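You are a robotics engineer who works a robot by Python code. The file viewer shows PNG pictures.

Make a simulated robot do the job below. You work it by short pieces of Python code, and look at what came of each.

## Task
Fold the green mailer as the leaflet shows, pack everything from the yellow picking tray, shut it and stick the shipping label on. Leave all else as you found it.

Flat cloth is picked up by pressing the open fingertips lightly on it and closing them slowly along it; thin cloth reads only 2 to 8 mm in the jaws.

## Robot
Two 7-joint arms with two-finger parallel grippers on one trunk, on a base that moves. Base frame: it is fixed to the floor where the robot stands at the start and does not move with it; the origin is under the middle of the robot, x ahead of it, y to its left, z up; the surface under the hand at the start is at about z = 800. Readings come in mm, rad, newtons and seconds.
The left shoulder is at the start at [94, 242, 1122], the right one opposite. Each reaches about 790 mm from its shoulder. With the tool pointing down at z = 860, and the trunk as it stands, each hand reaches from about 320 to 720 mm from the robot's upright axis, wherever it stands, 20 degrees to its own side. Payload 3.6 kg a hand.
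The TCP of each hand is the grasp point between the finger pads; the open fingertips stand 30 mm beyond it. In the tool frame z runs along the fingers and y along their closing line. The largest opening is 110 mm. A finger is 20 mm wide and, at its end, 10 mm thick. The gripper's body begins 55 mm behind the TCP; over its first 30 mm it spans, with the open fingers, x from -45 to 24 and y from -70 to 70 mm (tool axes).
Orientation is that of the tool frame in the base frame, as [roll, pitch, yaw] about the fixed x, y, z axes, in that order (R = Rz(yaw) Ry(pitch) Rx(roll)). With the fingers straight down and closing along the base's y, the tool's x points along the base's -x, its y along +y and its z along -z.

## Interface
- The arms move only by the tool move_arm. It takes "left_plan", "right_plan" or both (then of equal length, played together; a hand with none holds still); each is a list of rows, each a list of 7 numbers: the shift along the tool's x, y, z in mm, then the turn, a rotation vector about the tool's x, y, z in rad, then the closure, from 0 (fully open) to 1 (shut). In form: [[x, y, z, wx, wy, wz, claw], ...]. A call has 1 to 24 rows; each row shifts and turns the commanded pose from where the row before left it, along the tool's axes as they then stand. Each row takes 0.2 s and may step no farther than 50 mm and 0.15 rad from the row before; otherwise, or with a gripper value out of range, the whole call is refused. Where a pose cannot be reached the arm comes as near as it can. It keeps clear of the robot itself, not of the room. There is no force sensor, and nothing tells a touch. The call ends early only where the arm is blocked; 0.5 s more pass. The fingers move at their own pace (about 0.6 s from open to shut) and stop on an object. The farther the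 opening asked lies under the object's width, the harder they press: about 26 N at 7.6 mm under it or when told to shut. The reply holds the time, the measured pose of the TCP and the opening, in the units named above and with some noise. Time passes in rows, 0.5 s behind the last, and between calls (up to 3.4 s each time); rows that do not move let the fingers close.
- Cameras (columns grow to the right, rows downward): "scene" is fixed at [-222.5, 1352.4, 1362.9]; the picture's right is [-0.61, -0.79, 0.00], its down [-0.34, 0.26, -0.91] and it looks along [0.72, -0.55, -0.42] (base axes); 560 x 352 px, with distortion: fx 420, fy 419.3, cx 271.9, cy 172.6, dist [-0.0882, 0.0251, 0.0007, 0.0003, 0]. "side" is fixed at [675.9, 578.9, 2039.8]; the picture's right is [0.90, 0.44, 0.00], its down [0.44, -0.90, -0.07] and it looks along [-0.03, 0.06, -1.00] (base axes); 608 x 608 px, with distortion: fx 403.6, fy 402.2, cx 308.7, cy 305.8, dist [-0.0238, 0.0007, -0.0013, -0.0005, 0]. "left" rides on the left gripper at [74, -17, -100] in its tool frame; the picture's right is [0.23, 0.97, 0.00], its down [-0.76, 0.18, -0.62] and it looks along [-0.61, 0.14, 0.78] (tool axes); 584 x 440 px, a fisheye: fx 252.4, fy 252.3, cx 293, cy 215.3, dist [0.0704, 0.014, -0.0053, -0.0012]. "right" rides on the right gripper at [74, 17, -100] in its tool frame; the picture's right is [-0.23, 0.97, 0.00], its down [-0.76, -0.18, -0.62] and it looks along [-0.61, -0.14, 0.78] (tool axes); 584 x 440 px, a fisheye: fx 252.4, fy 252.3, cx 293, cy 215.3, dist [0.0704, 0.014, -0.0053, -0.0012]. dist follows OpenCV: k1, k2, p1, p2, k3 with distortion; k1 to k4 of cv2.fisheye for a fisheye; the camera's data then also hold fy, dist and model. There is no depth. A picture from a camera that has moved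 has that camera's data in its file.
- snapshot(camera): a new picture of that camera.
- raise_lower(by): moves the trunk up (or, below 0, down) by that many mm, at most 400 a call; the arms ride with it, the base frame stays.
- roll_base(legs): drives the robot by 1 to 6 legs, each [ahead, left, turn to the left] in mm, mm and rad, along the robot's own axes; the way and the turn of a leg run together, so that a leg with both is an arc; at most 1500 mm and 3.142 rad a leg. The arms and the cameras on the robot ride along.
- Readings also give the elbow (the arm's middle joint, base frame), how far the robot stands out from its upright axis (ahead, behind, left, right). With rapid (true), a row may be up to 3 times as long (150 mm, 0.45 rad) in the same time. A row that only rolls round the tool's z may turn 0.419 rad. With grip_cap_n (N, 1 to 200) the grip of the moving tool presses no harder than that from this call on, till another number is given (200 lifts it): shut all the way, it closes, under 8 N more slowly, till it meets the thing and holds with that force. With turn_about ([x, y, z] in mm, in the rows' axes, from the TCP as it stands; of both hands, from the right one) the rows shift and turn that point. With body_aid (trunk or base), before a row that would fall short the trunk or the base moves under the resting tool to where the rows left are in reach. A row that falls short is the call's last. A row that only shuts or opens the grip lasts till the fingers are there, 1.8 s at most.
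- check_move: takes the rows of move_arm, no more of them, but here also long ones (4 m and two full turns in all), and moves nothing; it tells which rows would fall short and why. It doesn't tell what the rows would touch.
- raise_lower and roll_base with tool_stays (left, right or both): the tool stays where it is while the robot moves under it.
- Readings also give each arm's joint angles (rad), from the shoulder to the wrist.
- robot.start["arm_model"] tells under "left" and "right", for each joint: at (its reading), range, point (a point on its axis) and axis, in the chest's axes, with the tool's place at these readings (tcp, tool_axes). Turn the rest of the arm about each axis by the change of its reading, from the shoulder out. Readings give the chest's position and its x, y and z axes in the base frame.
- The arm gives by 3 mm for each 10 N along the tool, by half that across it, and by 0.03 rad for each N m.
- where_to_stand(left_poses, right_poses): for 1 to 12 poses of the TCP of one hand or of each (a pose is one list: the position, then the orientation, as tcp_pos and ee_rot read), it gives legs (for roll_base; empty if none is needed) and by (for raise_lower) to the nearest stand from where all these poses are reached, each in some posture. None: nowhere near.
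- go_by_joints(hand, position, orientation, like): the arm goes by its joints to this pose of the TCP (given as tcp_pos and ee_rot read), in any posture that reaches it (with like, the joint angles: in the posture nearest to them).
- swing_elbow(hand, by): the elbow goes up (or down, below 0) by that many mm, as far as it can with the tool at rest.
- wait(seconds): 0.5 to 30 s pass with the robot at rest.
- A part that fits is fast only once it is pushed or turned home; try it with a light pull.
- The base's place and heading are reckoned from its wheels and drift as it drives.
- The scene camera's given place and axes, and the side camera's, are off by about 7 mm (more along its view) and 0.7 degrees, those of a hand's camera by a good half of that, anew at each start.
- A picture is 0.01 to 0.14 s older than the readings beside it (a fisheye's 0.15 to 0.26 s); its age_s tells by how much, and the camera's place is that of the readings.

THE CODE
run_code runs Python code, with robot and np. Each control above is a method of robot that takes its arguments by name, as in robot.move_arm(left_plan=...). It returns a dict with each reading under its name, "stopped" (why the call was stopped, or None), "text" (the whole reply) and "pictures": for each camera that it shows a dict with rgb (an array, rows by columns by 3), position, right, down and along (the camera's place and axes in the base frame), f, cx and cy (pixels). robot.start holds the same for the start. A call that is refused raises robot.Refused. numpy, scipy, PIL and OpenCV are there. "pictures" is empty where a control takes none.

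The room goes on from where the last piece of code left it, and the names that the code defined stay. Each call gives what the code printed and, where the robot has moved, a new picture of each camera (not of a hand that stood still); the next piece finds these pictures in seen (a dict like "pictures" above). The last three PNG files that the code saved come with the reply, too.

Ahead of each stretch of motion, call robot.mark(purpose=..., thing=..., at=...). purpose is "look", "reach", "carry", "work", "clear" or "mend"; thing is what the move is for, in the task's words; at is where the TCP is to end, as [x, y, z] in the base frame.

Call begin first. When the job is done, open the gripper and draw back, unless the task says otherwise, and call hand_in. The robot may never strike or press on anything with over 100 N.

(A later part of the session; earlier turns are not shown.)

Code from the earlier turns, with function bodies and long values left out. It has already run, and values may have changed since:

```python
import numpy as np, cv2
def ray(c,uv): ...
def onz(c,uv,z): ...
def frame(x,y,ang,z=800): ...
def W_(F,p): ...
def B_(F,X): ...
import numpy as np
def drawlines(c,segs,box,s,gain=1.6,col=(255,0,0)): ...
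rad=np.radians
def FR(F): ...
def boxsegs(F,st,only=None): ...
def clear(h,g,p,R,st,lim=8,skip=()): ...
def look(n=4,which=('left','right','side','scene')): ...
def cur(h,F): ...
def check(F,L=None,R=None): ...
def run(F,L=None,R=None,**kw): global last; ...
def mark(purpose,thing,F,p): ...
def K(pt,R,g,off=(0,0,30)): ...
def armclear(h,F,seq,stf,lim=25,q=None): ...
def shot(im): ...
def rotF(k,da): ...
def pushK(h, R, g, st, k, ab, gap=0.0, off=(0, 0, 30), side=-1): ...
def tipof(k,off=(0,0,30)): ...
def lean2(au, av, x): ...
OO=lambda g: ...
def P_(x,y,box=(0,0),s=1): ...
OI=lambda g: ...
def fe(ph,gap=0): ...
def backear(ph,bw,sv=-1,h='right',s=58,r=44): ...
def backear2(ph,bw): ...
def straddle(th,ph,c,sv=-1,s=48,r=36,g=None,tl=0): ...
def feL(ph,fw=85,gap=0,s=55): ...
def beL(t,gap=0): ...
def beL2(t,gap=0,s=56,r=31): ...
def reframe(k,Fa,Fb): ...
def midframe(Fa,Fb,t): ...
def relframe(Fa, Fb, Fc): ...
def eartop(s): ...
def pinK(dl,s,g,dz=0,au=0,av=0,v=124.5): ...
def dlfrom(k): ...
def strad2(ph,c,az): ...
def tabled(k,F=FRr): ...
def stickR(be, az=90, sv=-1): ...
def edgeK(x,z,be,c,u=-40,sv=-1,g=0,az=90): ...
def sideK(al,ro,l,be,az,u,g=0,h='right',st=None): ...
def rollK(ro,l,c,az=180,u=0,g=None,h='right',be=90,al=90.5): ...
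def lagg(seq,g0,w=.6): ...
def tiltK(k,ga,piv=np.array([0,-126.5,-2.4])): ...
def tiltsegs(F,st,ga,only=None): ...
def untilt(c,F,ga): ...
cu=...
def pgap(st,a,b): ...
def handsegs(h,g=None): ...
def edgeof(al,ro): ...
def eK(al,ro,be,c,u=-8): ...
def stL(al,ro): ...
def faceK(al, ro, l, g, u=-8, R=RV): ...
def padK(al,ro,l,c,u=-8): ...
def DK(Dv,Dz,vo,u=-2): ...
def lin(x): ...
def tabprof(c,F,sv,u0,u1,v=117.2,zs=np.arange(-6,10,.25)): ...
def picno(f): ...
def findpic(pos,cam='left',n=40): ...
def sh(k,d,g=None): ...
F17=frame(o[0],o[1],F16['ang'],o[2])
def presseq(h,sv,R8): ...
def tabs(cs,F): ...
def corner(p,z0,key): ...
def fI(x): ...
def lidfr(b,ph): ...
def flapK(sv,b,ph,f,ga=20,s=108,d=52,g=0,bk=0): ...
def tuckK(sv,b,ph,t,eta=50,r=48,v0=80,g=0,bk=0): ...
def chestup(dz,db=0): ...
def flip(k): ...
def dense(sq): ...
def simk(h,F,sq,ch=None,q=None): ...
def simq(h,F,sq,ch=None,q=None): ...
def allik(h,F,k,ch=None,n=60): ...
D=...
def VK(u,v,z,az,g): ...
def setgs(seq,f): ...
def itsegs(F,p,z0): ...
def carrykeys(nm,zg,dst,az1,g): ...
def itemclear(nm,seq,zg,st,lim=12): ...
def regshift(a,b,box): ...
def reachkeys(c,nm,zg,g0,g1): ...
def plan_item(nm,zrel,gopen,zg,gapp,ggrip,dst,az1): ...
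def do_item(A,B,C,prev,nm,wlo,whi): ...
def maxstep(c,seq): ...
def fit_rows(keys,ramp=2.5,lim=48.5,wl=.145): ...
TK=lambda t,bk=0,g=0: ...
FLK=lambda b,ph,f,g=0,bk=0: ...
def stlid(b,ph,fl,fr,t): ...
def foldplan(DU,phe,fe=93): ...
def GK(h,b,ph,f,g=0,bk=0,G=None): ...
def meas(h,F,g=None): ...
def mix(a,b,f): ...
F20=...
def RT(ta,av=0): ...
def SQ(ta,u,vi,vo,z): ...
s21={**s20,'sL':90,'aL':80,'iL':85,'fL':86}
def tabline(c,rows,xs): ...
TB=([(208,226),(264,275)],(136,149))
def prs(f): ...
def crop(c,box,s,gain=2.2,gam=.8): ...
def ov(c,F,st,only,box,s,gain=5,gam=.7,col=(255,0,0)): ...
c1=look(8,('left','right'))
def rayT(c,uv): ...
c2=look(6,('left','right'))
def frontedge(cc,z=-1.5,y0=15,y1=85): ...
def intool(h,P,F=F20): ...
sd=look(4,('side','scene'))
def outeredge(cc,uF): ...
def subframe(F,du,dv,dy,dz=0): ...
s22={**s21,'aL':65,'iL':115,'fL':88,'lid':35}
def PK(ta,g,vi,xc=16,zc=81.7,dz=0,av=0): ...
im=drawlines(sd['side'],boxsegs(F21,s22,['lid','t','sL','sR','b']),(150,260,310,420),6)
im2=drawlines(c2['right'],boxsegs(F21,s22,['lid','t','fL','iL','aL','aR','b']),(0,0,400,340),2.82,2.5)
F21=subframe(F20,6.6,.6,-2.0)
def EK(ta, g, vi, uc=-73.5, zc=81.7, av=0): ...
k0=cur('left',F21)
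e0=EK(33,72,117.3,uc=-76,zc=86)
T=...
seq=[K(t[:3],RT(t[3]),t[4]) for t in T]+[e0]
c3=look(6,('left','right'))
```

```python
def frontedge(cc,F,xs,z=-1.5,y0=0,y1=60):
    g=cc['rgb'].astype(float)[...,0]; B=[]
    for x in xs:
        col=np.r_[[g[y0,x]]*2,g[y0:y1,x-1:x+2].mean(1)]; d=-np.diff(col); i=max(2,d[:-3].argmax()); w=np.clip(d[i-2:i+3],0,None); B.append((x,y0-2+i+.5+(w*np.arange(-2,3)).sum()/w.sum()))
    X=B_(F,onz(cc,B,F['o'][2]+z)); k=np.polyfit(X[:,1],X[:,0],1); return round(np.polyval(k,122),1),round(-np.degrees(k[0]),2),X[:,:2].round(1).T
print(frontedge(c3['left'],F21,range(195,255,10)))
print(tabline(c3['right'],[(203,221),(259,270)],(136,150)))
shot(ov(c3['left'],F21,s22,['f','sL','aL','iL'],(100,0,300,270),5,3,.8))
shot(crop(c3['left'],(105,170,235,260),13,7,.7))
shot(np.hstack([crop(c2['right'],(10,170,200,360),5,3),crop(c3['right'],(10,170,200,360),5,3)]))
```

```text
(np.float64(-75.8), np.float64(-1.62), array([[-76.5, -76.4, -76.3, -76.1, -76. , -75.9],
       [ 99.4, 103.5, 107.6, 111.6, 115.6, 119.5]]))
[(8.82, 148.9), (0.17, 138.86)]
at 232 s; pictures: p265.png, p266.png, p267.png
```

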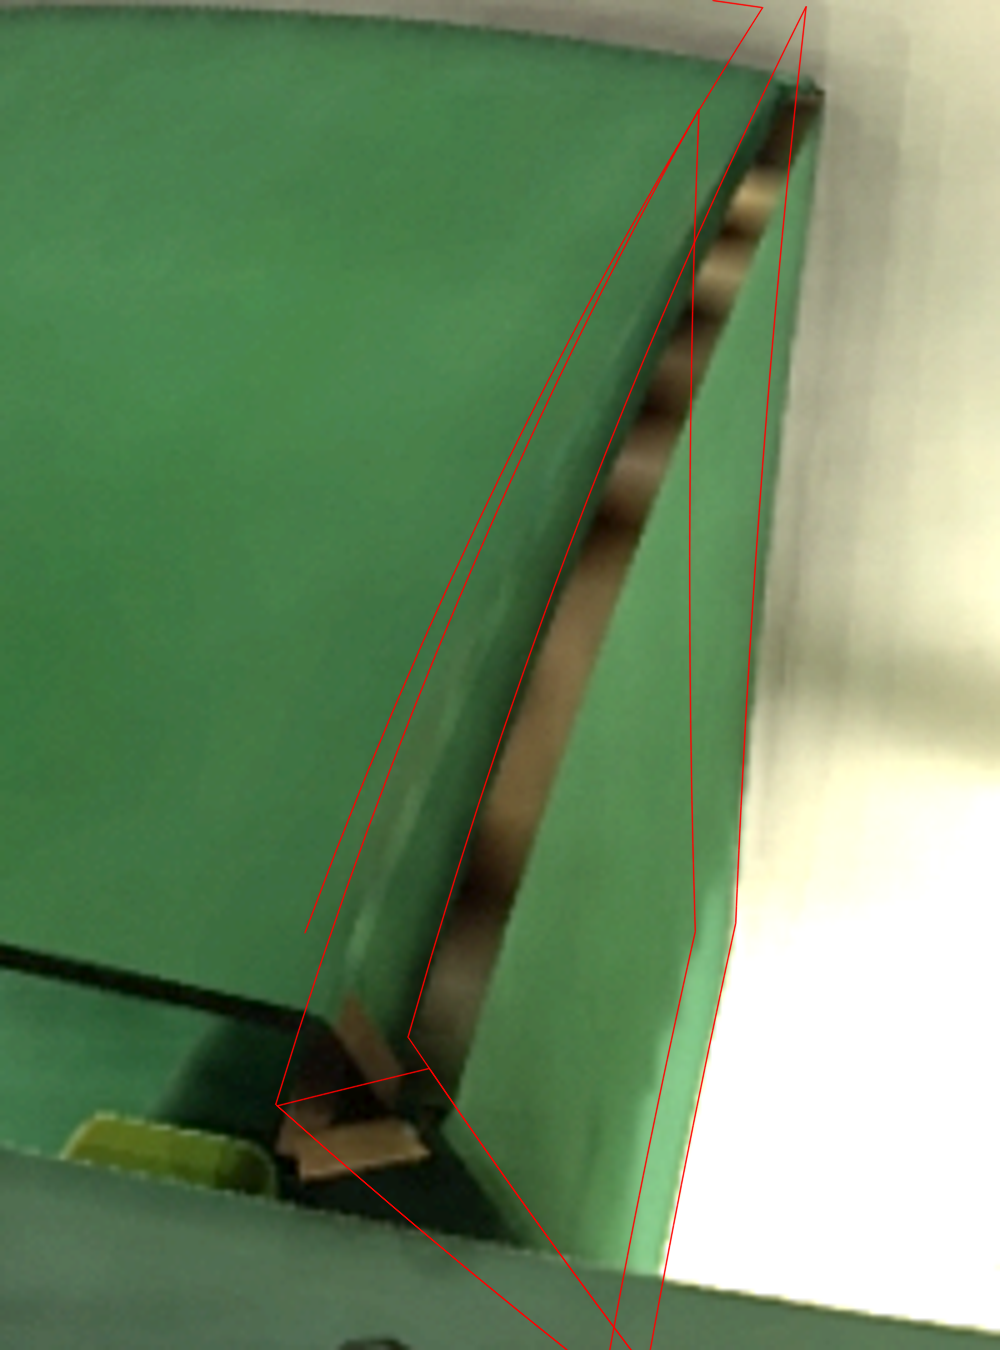

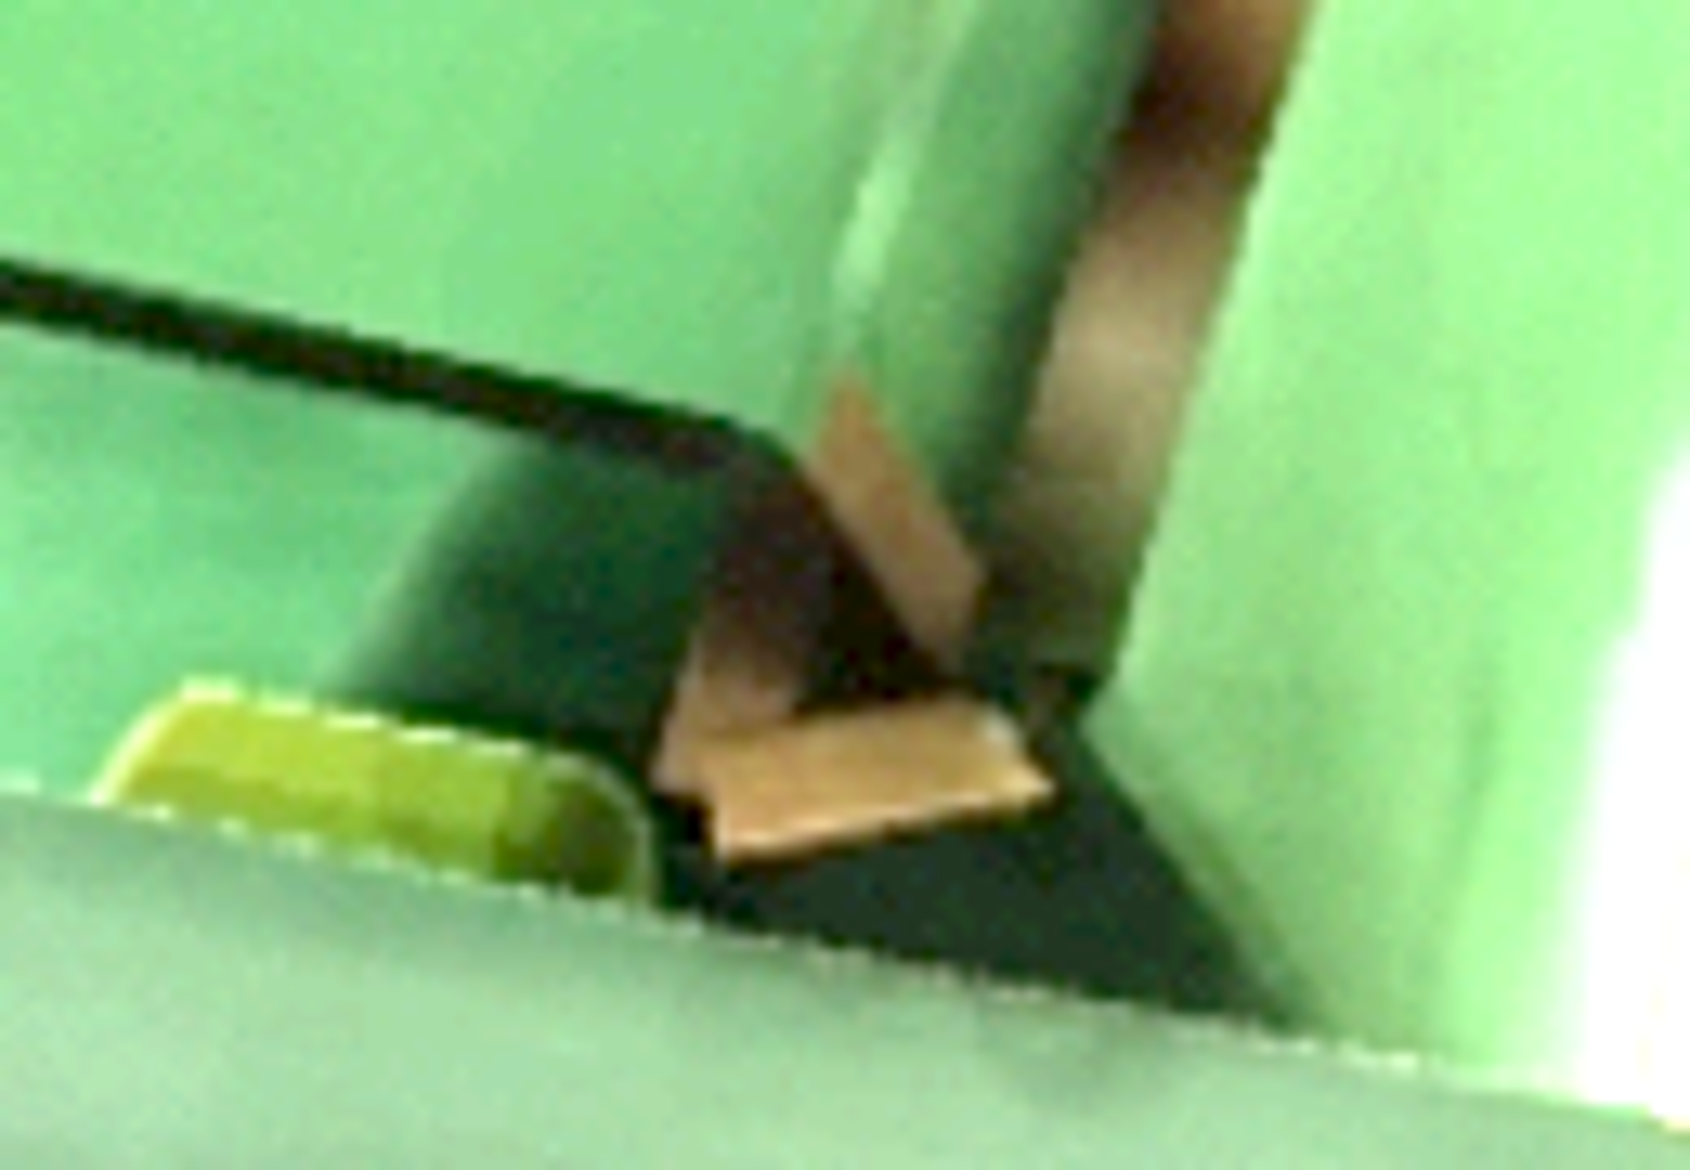

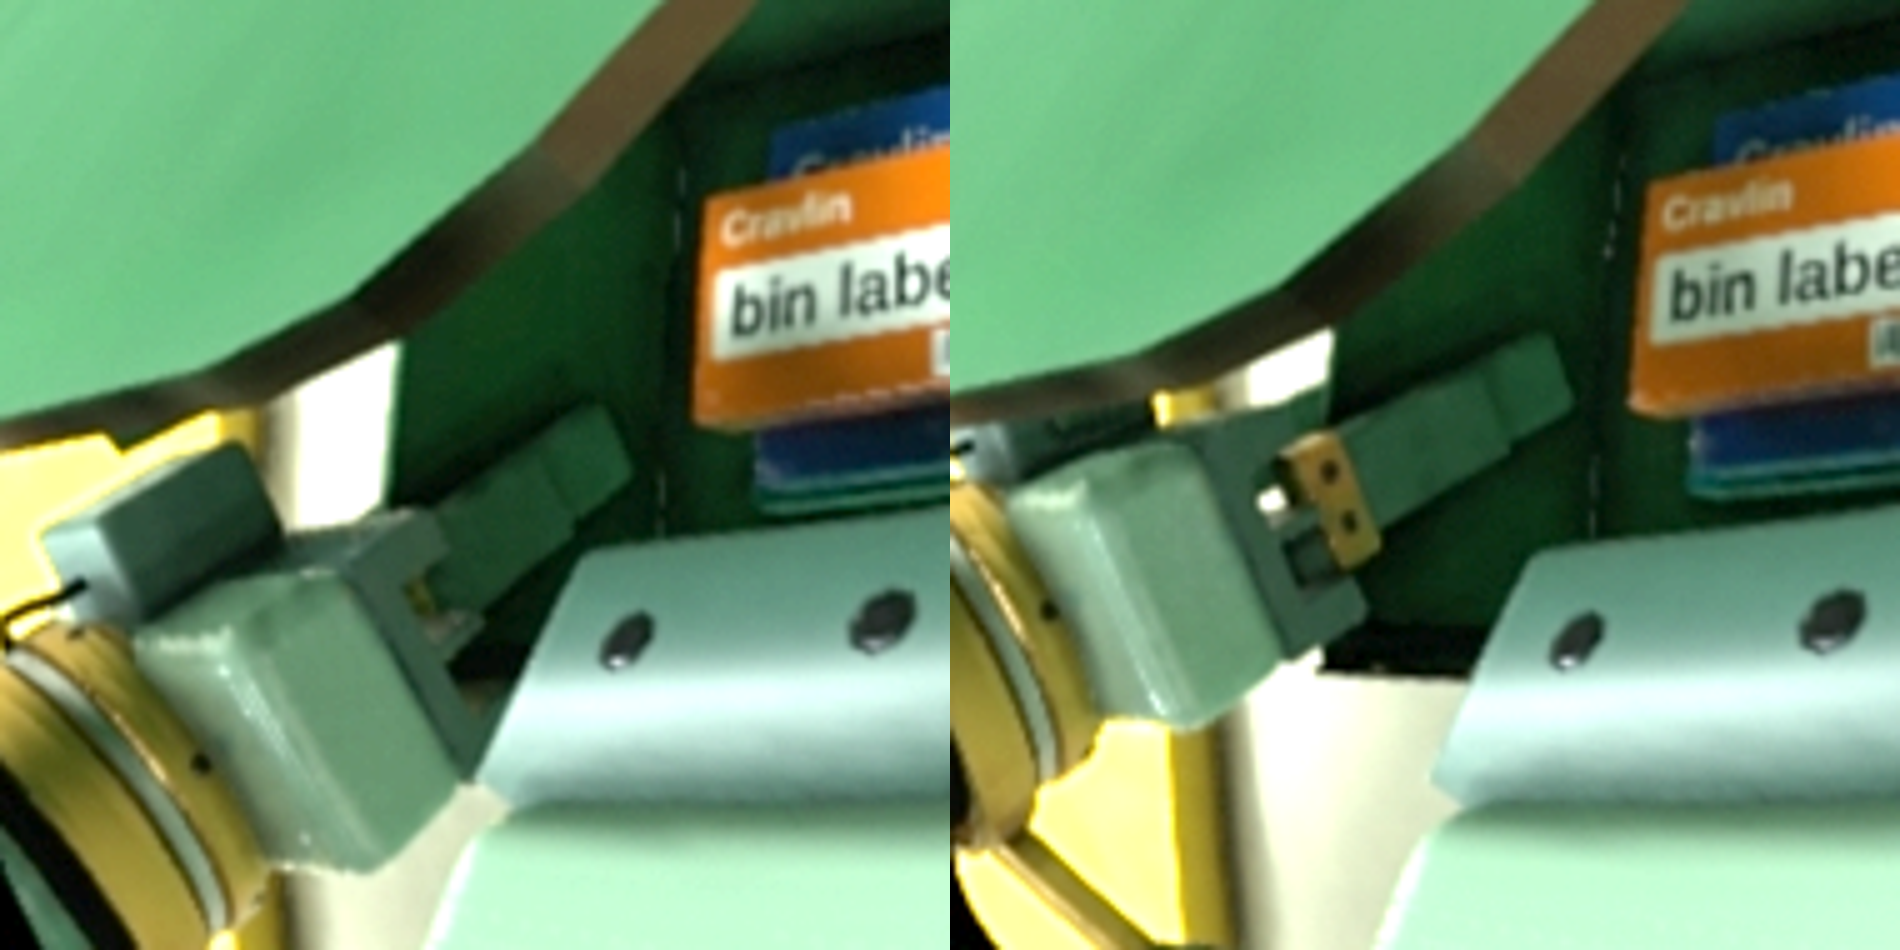

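```python
def onu(cc,F,uv,uF):
    r=ray(cc,np.array(uv,float))@FR(F); o=B_(F,cc['position']); return o+r*((uF-o[0])/r[:,0])[:,None]
q=np.array([(1050,790),(720,862),(985,700),(690,745),(1110,690),(655,775)])/13+np.array([105,170])-.5
print(B_(F21,c3['left']['position']))
for ue in (-73,-71.3,-69.5):
    X=onu(c3['left'],F21,q,ue); d=X[1]-X[0]; print(ue,X[:,1:].round(1).tolist(),'len',np.linalg.norm(d).round(1),'slant',np.degrees(np.arctan2(d[2],-d[1])).round(1))
print(onu(c3['left'],F21,[(1110/13+104.5,690/13+169.5),(255.3,34),(240,66),(219,124)],-75.3).round(1))
shot(np.hstack([crop(x['right'],(120,180,170,290),11,9,.7) for x in (c1,c2,c3)]))
```

```text
[-129.76  140.58   94.71]
-73 [[124.7, 83.1], [119.1, 85.5], [123.2, 81.7], [118.0, 83.6], [125.3, 81.1], [117.5, 84.2]] len 6.1 slant 23.4
-71.3 [[124.2, 82.8], [118.5, 85.2], [122.6, 81.3], [117.3, 83.2], [124.9, 80.7], [116.8, 83.9]] len 6.3 slant 23.4
-69.5 [[123.7, 82.4], [117.8, 85.0], [122.1, 80.9], [116.6, 82.9], [124.4, 80.3], [116.1, 83.6]] len 6.5 slant 23.4
[[-75.3 126.   81.7]
 [-75.3 126.6  11.8]
 [-75.3 125.9  30.7]
 [-75.3 125.9  54.5]]
at 232 s; pictures: p268.png
```

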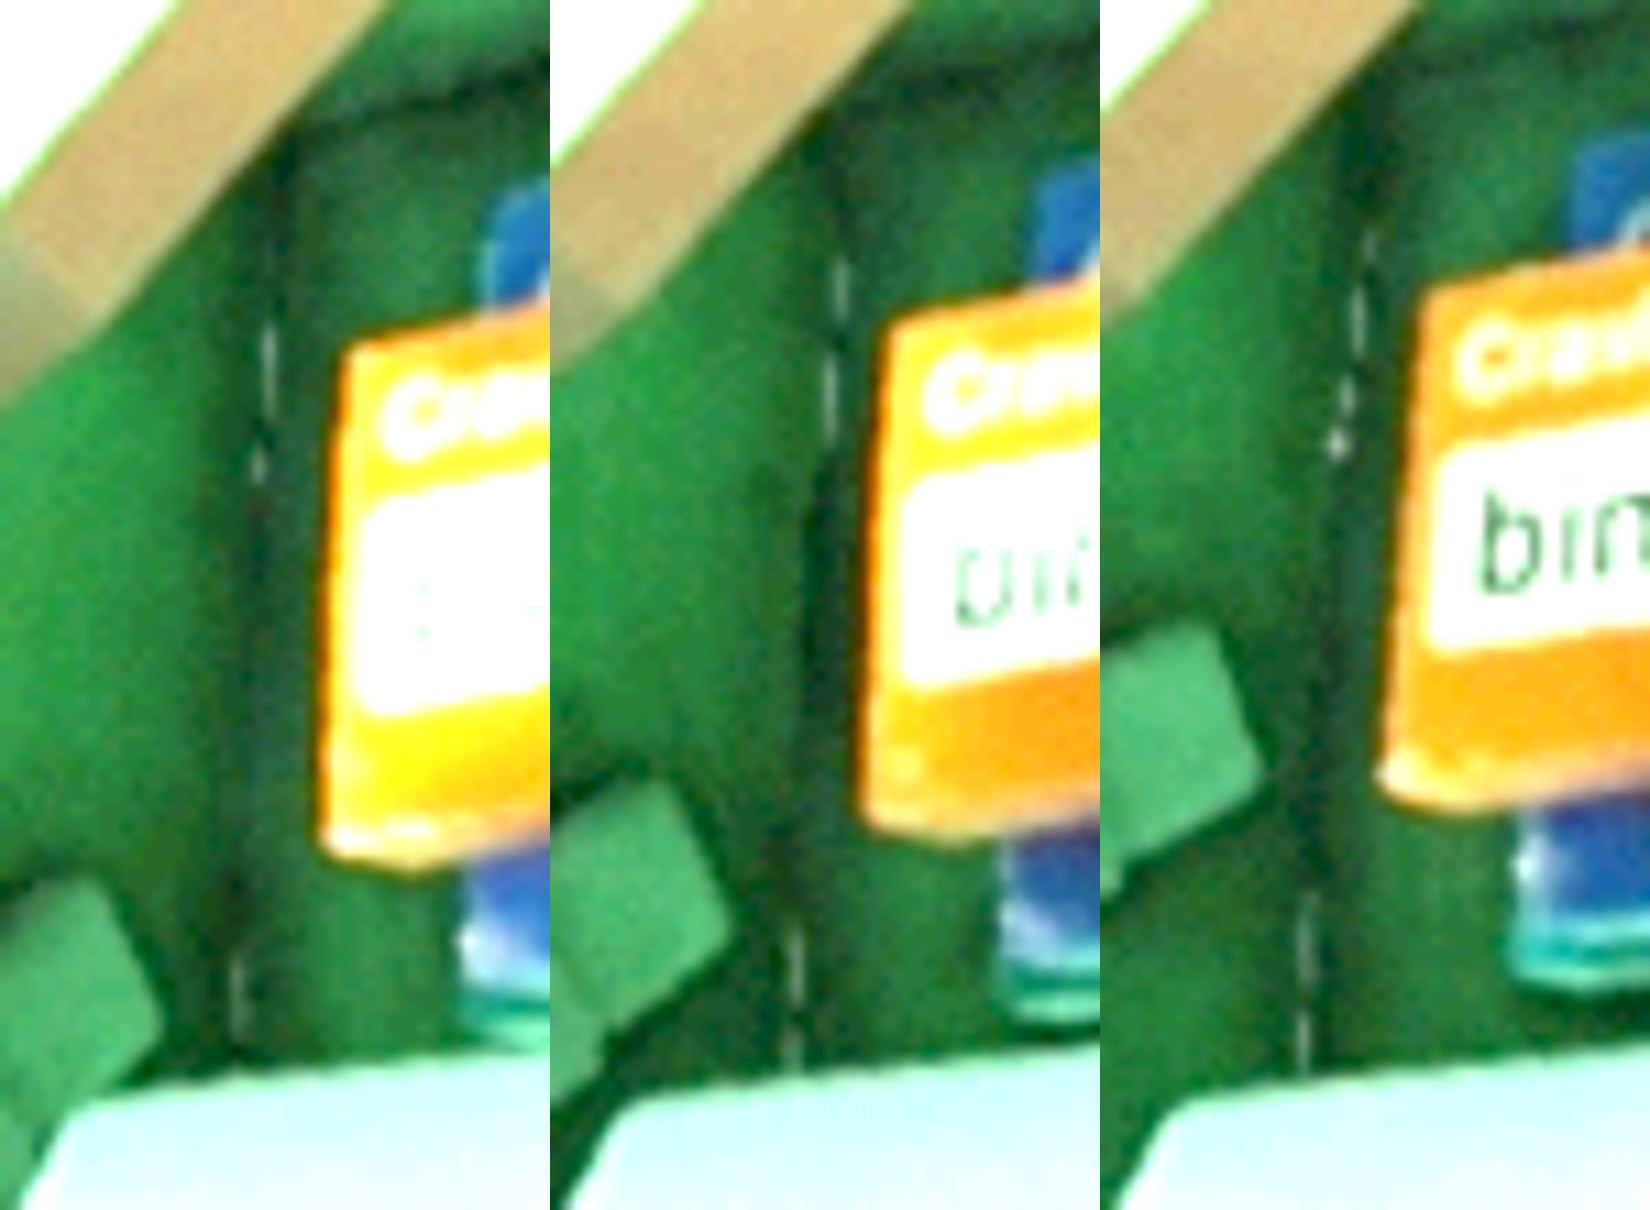

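```python
def rp(f,g=72,dv=0): return sh(EK(33,72,117.3,uc=-72.5,zc=82.5,av=-.035*f),(-.146*f,dv+.04*f*.0,-.49*f),g)
for f in (0,8,16): k=rp(f); print(tipof(k),(k[0]+k[1]@np.array([24,-34,-55])).round(1))
mark('mend','left inner wall: press its top down',F21,rp(16)[0])
run(F21,L=[sh(rp(0),(0,0,1.5)),rp(6),rp(12),rp(16),rp(16)])
c4=look(6,('left','right'))
shot(np.hstack([crop(x['left'],(115,170,215,260),9,7,.7) for x in (c3,c4)]))
shot(np.hstack([crop(x['right'],(60,170,170,320),8,5,.7) for x in (c3,c4)]))
```

```text
[ -6.1 153.3  24.3] [-72.5 119.3  82.5]
[ -7.2 153.3  20.4] [-73.7 119.   78.4]
[ -8.4 153.3  16.4] [-74.8 118.7  74.3]
left tip [ -9.5 151.6  22.8] err [-0.9 -1.2  6.5] [-1.2  0.4 -0. ] gap 71.6 q [ 1.33  0.86 -1.38  1.97  1.17 -1.55  1.68] elb [-272.  403.  225.]
right tip [ -22.5 -116.6  126. ] err [-1.5  2.1 -0.9] [-1.1  0.1 -0.5] gap 2.6 q [ 2.46 -0.09 -2.55  2.07 -2.83  1.18  2.27] elb [-256. -255.  493.]
t 233.6 chest [32.3, 273.8, 1126.6]
at 234 s; pictures: scene, left, side, p269.png, p270.png
```

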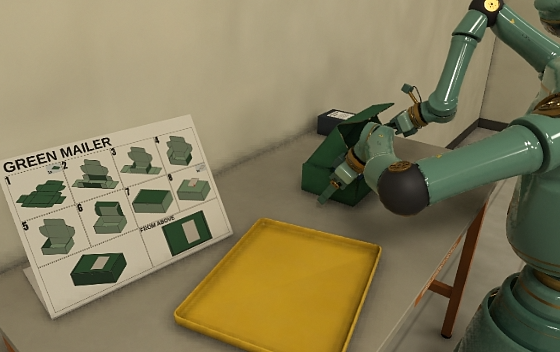

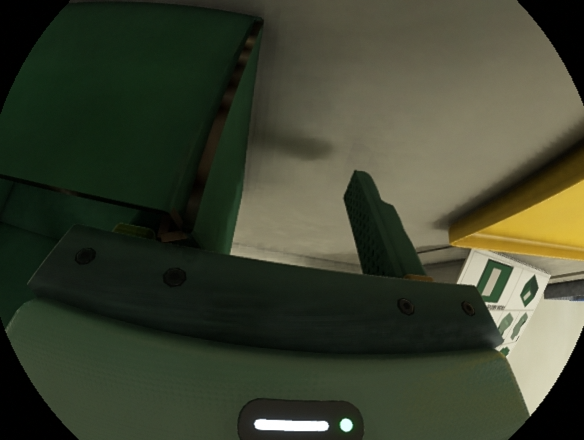

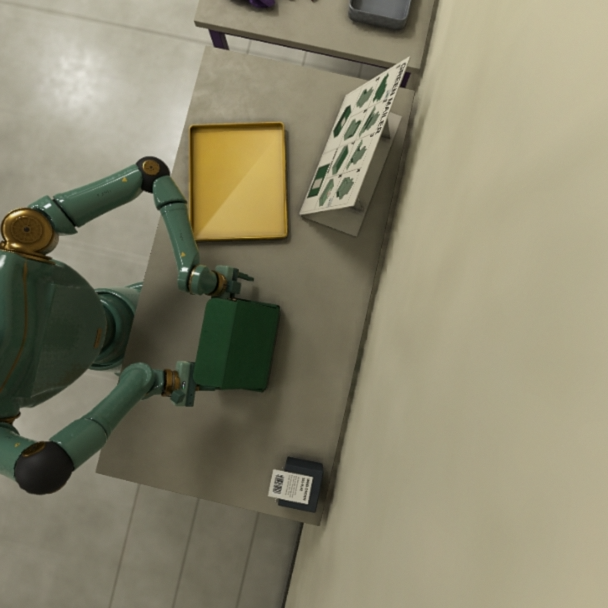

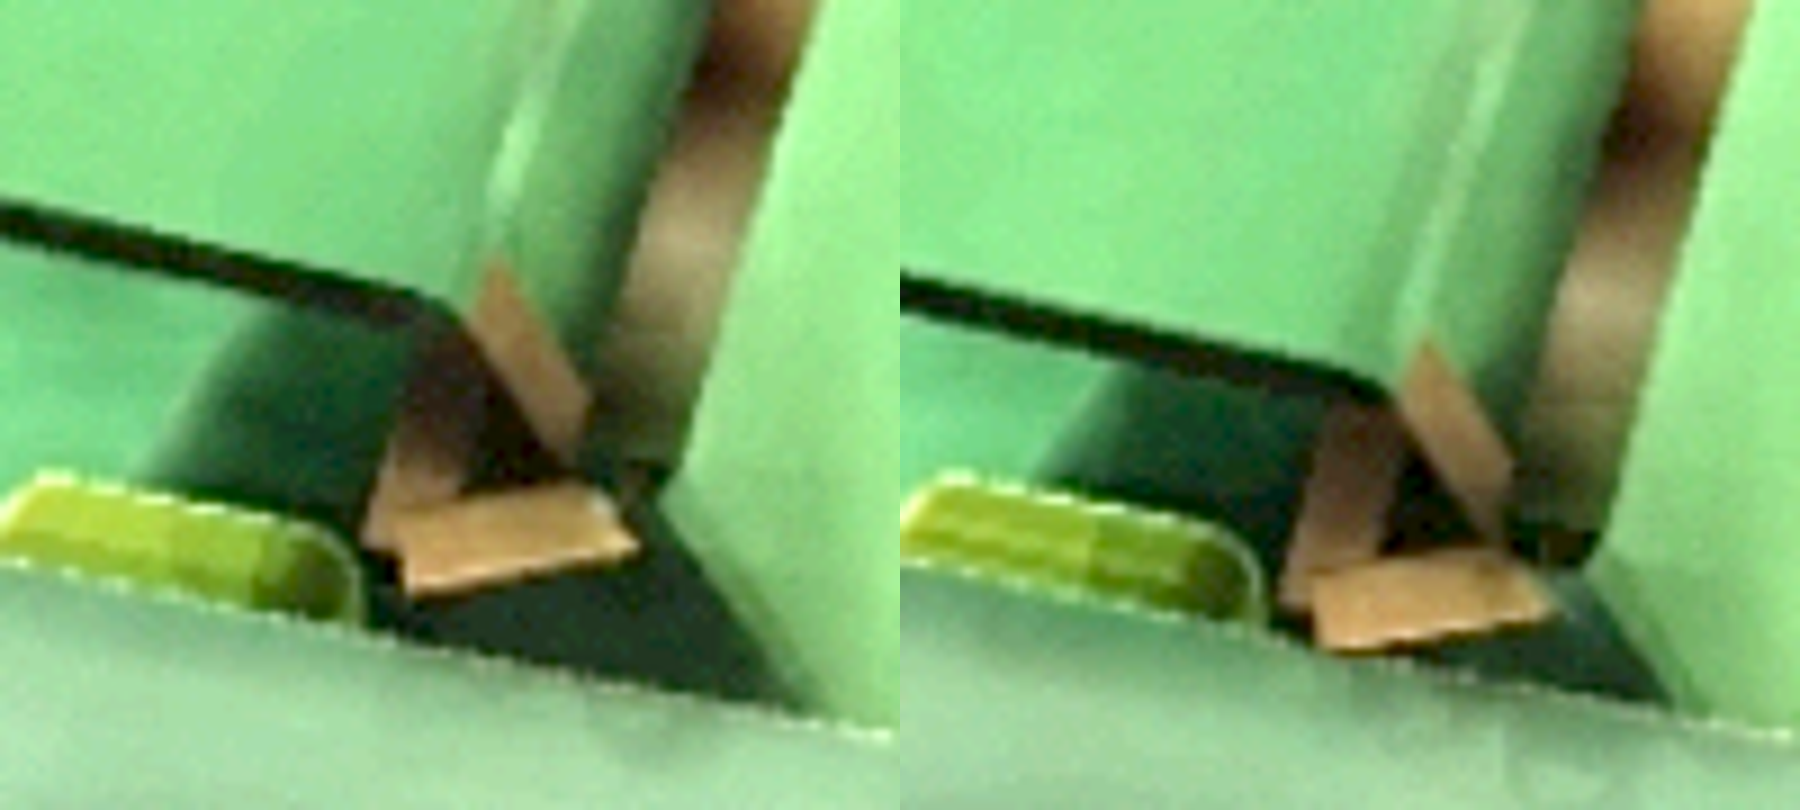

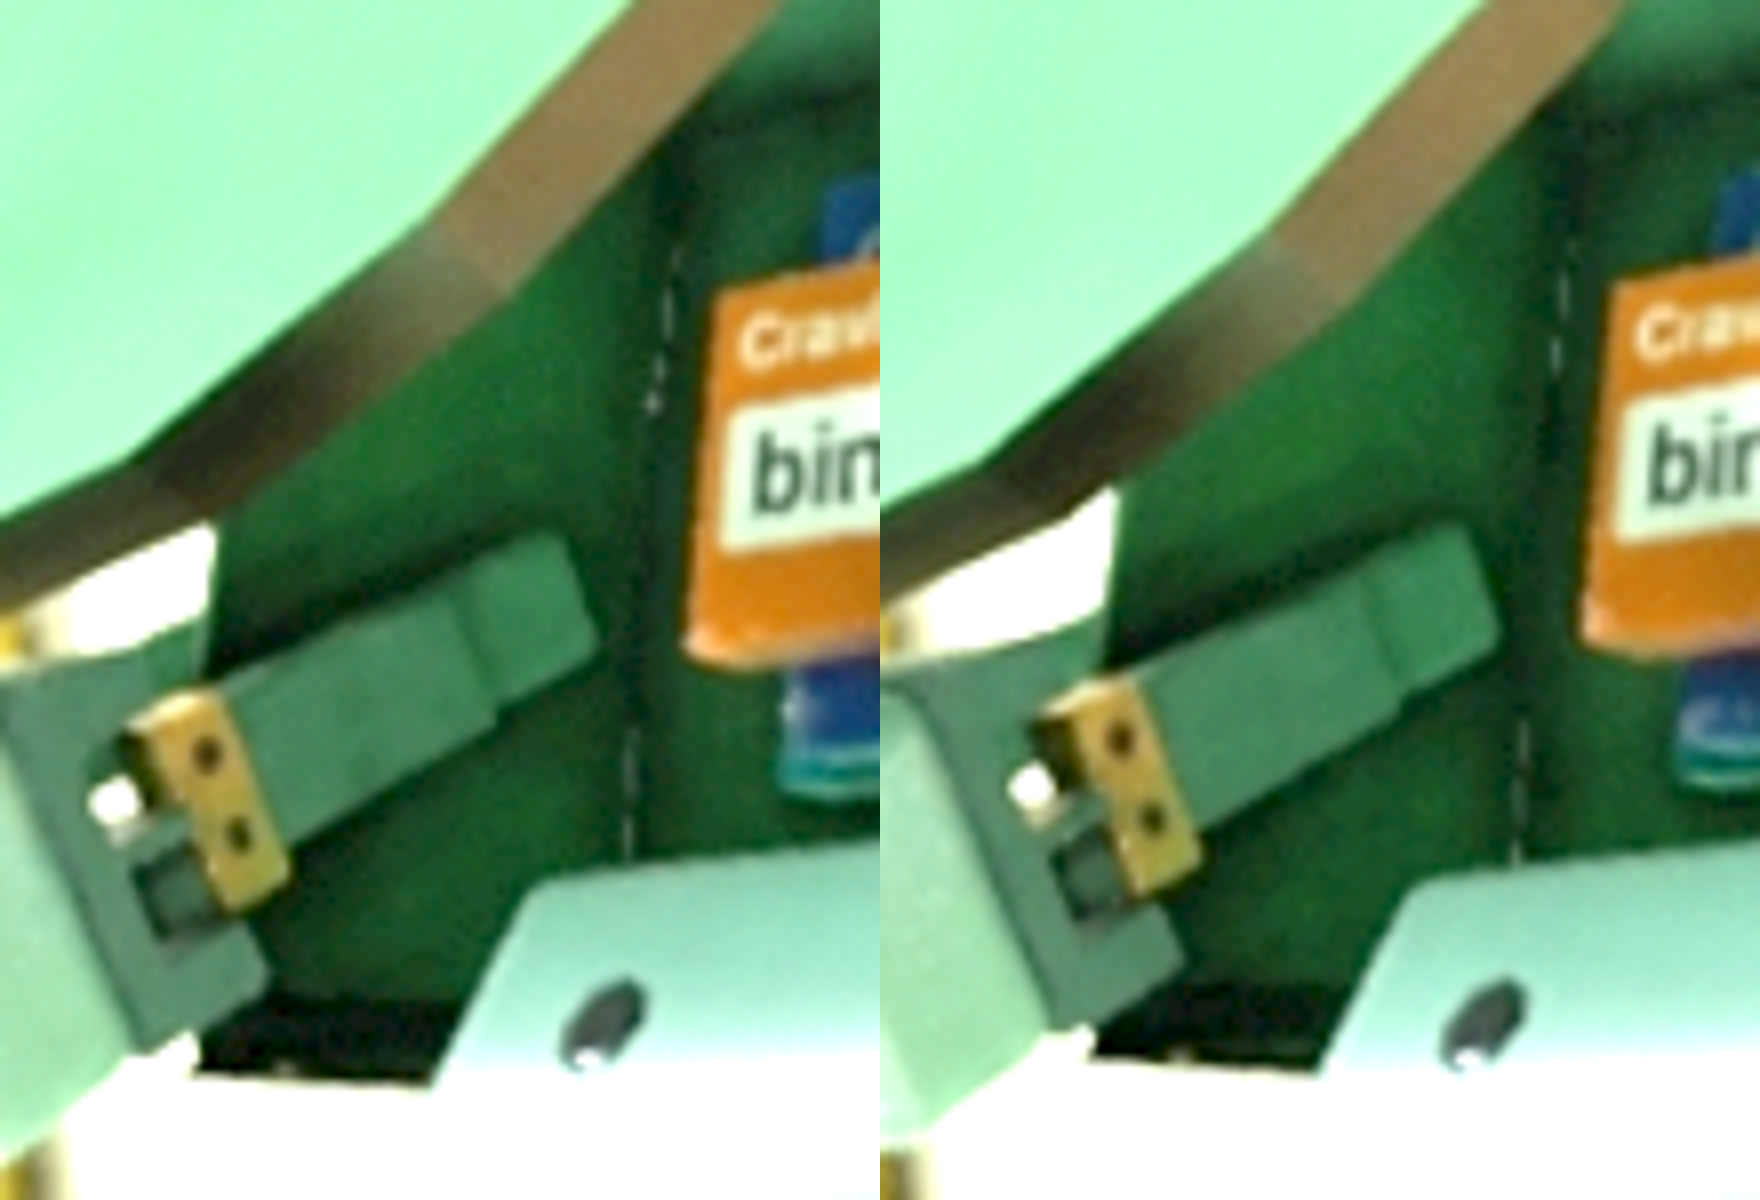

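```python
print(F17['o'],F20['o'],F21['o'])
for nm in ('S0','S1'):
    S=globals()[nm]; shot(np.hstack([crop(S[h],(0,0,584,440),1.6,2,.8) for h in ('left','right')]))
shot(crop(cu['left'],(0,0,584,440),2,2,.8))
```

```text
[384.78 415.34 801.5 ] [509.06 473.92 803.13] [515.05 476.75 803.13]
at 234 s; pictures: p271.png, p272.png, p273.png
```

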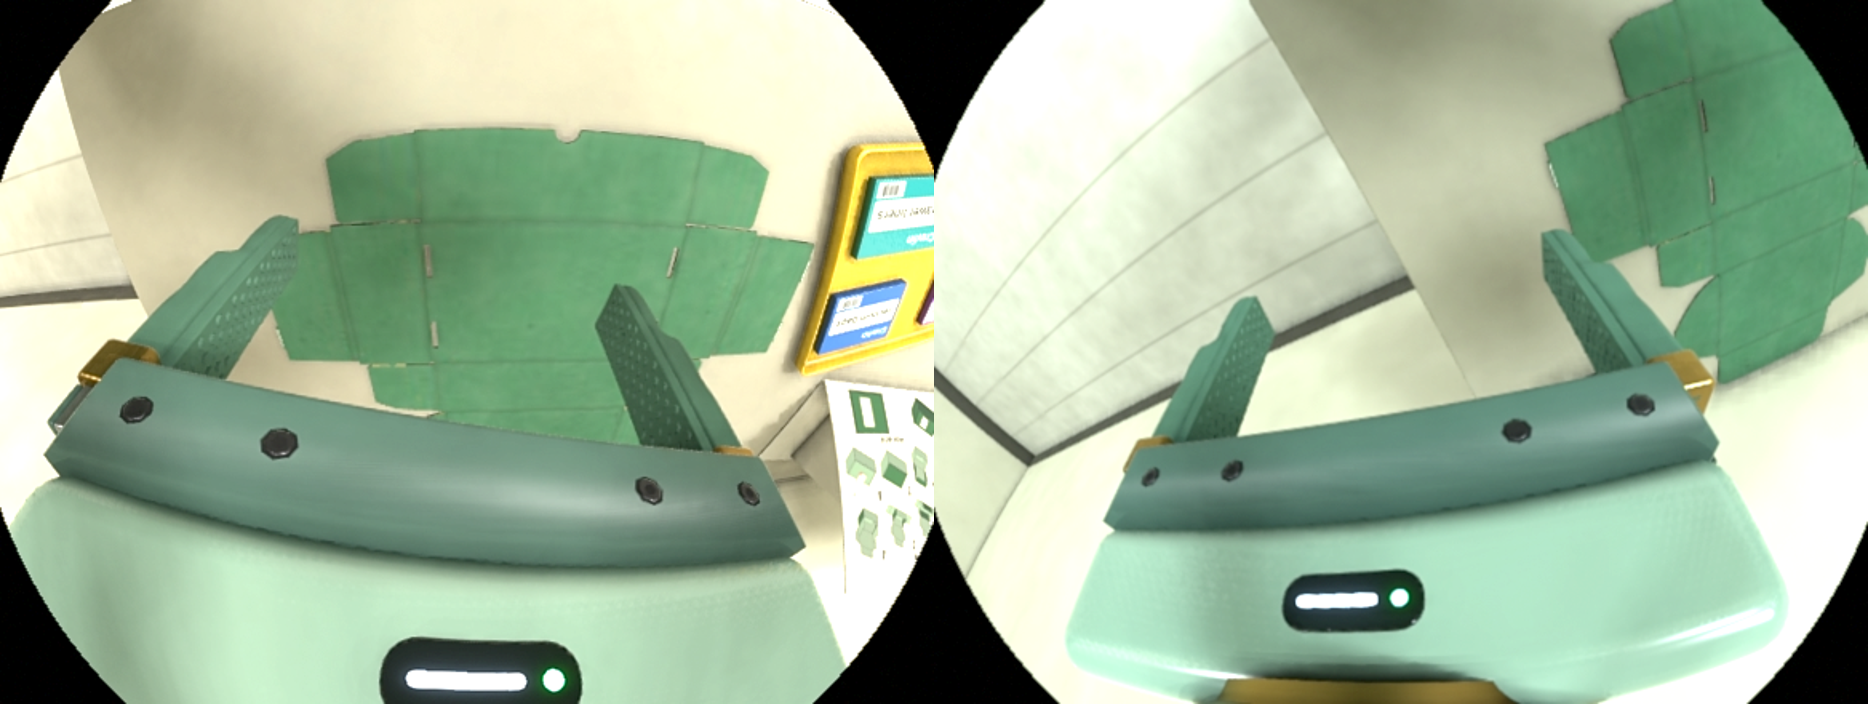

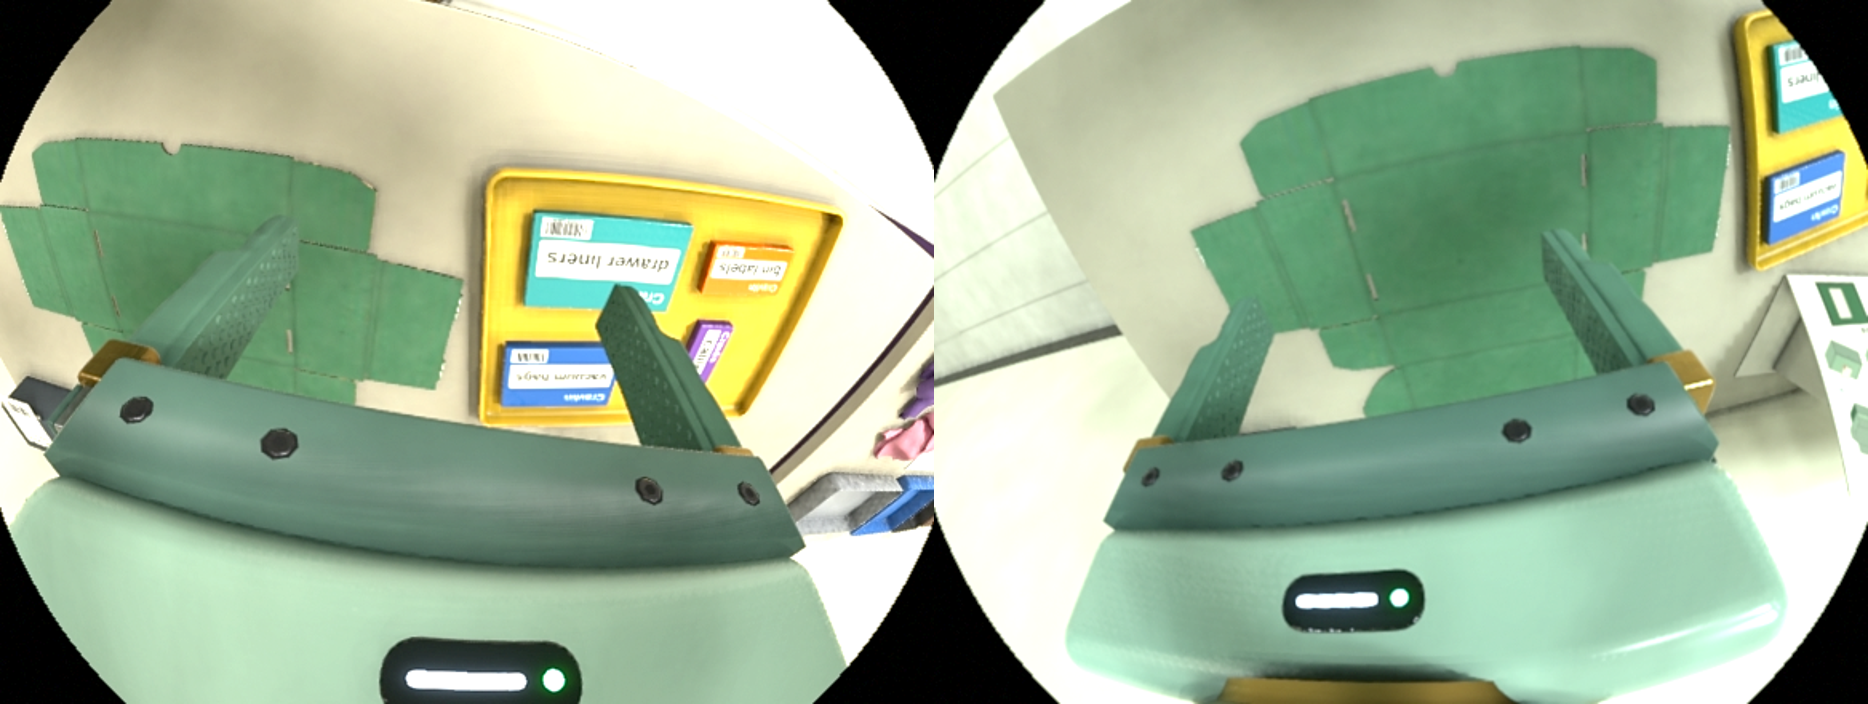

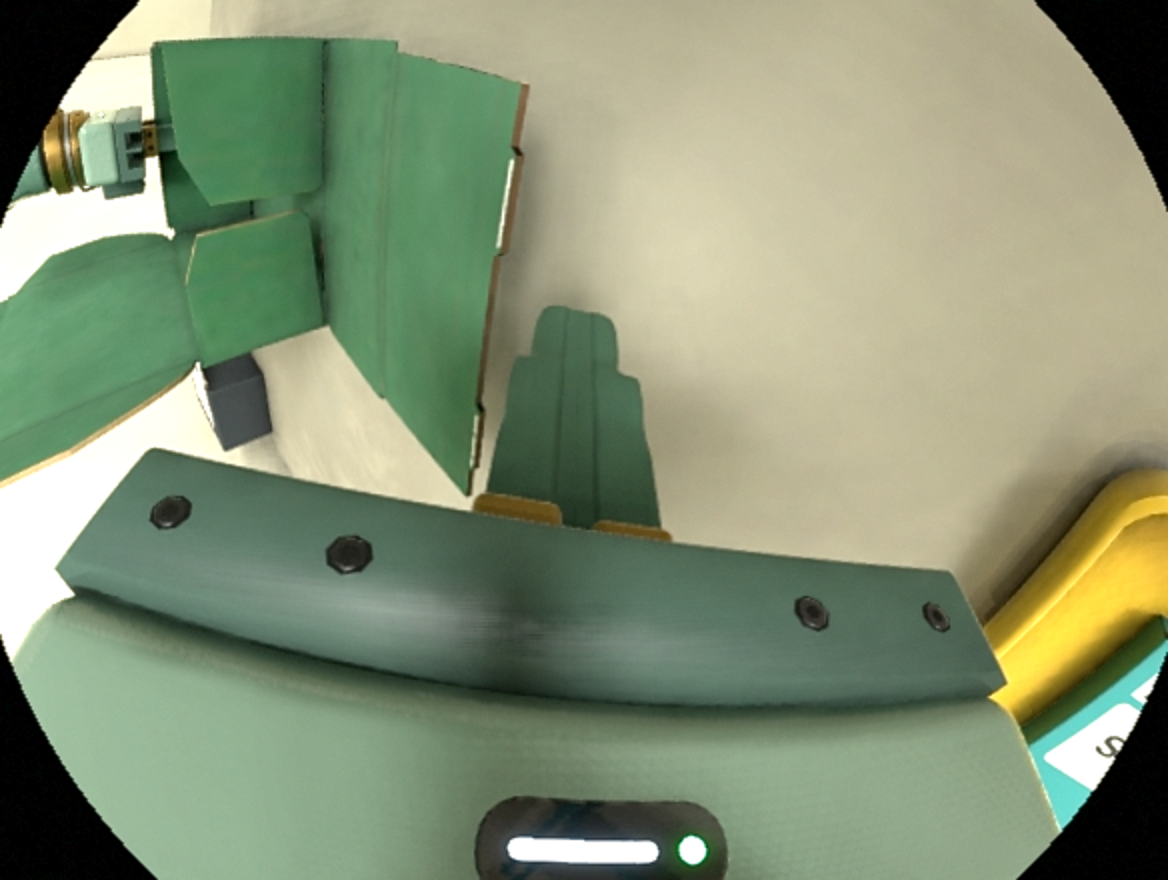

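```python
print(D)
run(F21,L=[rp(22),rp(28),rp(33),rp(33)])
c5=look(6,('left','right'))
shot(np.hstack([crop(x['left'],(115,170,215,260),9,7,.7) for x in (c4,c5)]))
shot(np.hstack([crop(x['right'],(60,170,170,320),8,5,.7) for x in (c4,c5)]))
```

```text
<function <lambda> at 0x7f368a927a60>
left tip [-10.7 151.7  19.3] err [ 0.6 -0.8 11.5] [-1.8  1.1 -0.1] gap 71.5 q [ 1.34  0.86 -1.41  1.96  1.18 -1.54  1.68] elb [-271.  405.  231.]
right tip [ -22.8 -116.5  127.1] err [-1.9  2.2  0.2] [-1.1  0.1 -0.6] gap 2.7 q [ 2.45 -0.09 -2.55  2.07 -2.84  1.18  2.28] elb [-256. -255.  493.]
t 234.5 chest [31.1, 272.5, 1127.1]
at 235 s; pictures: scene, side, p274.png, p275.png
```

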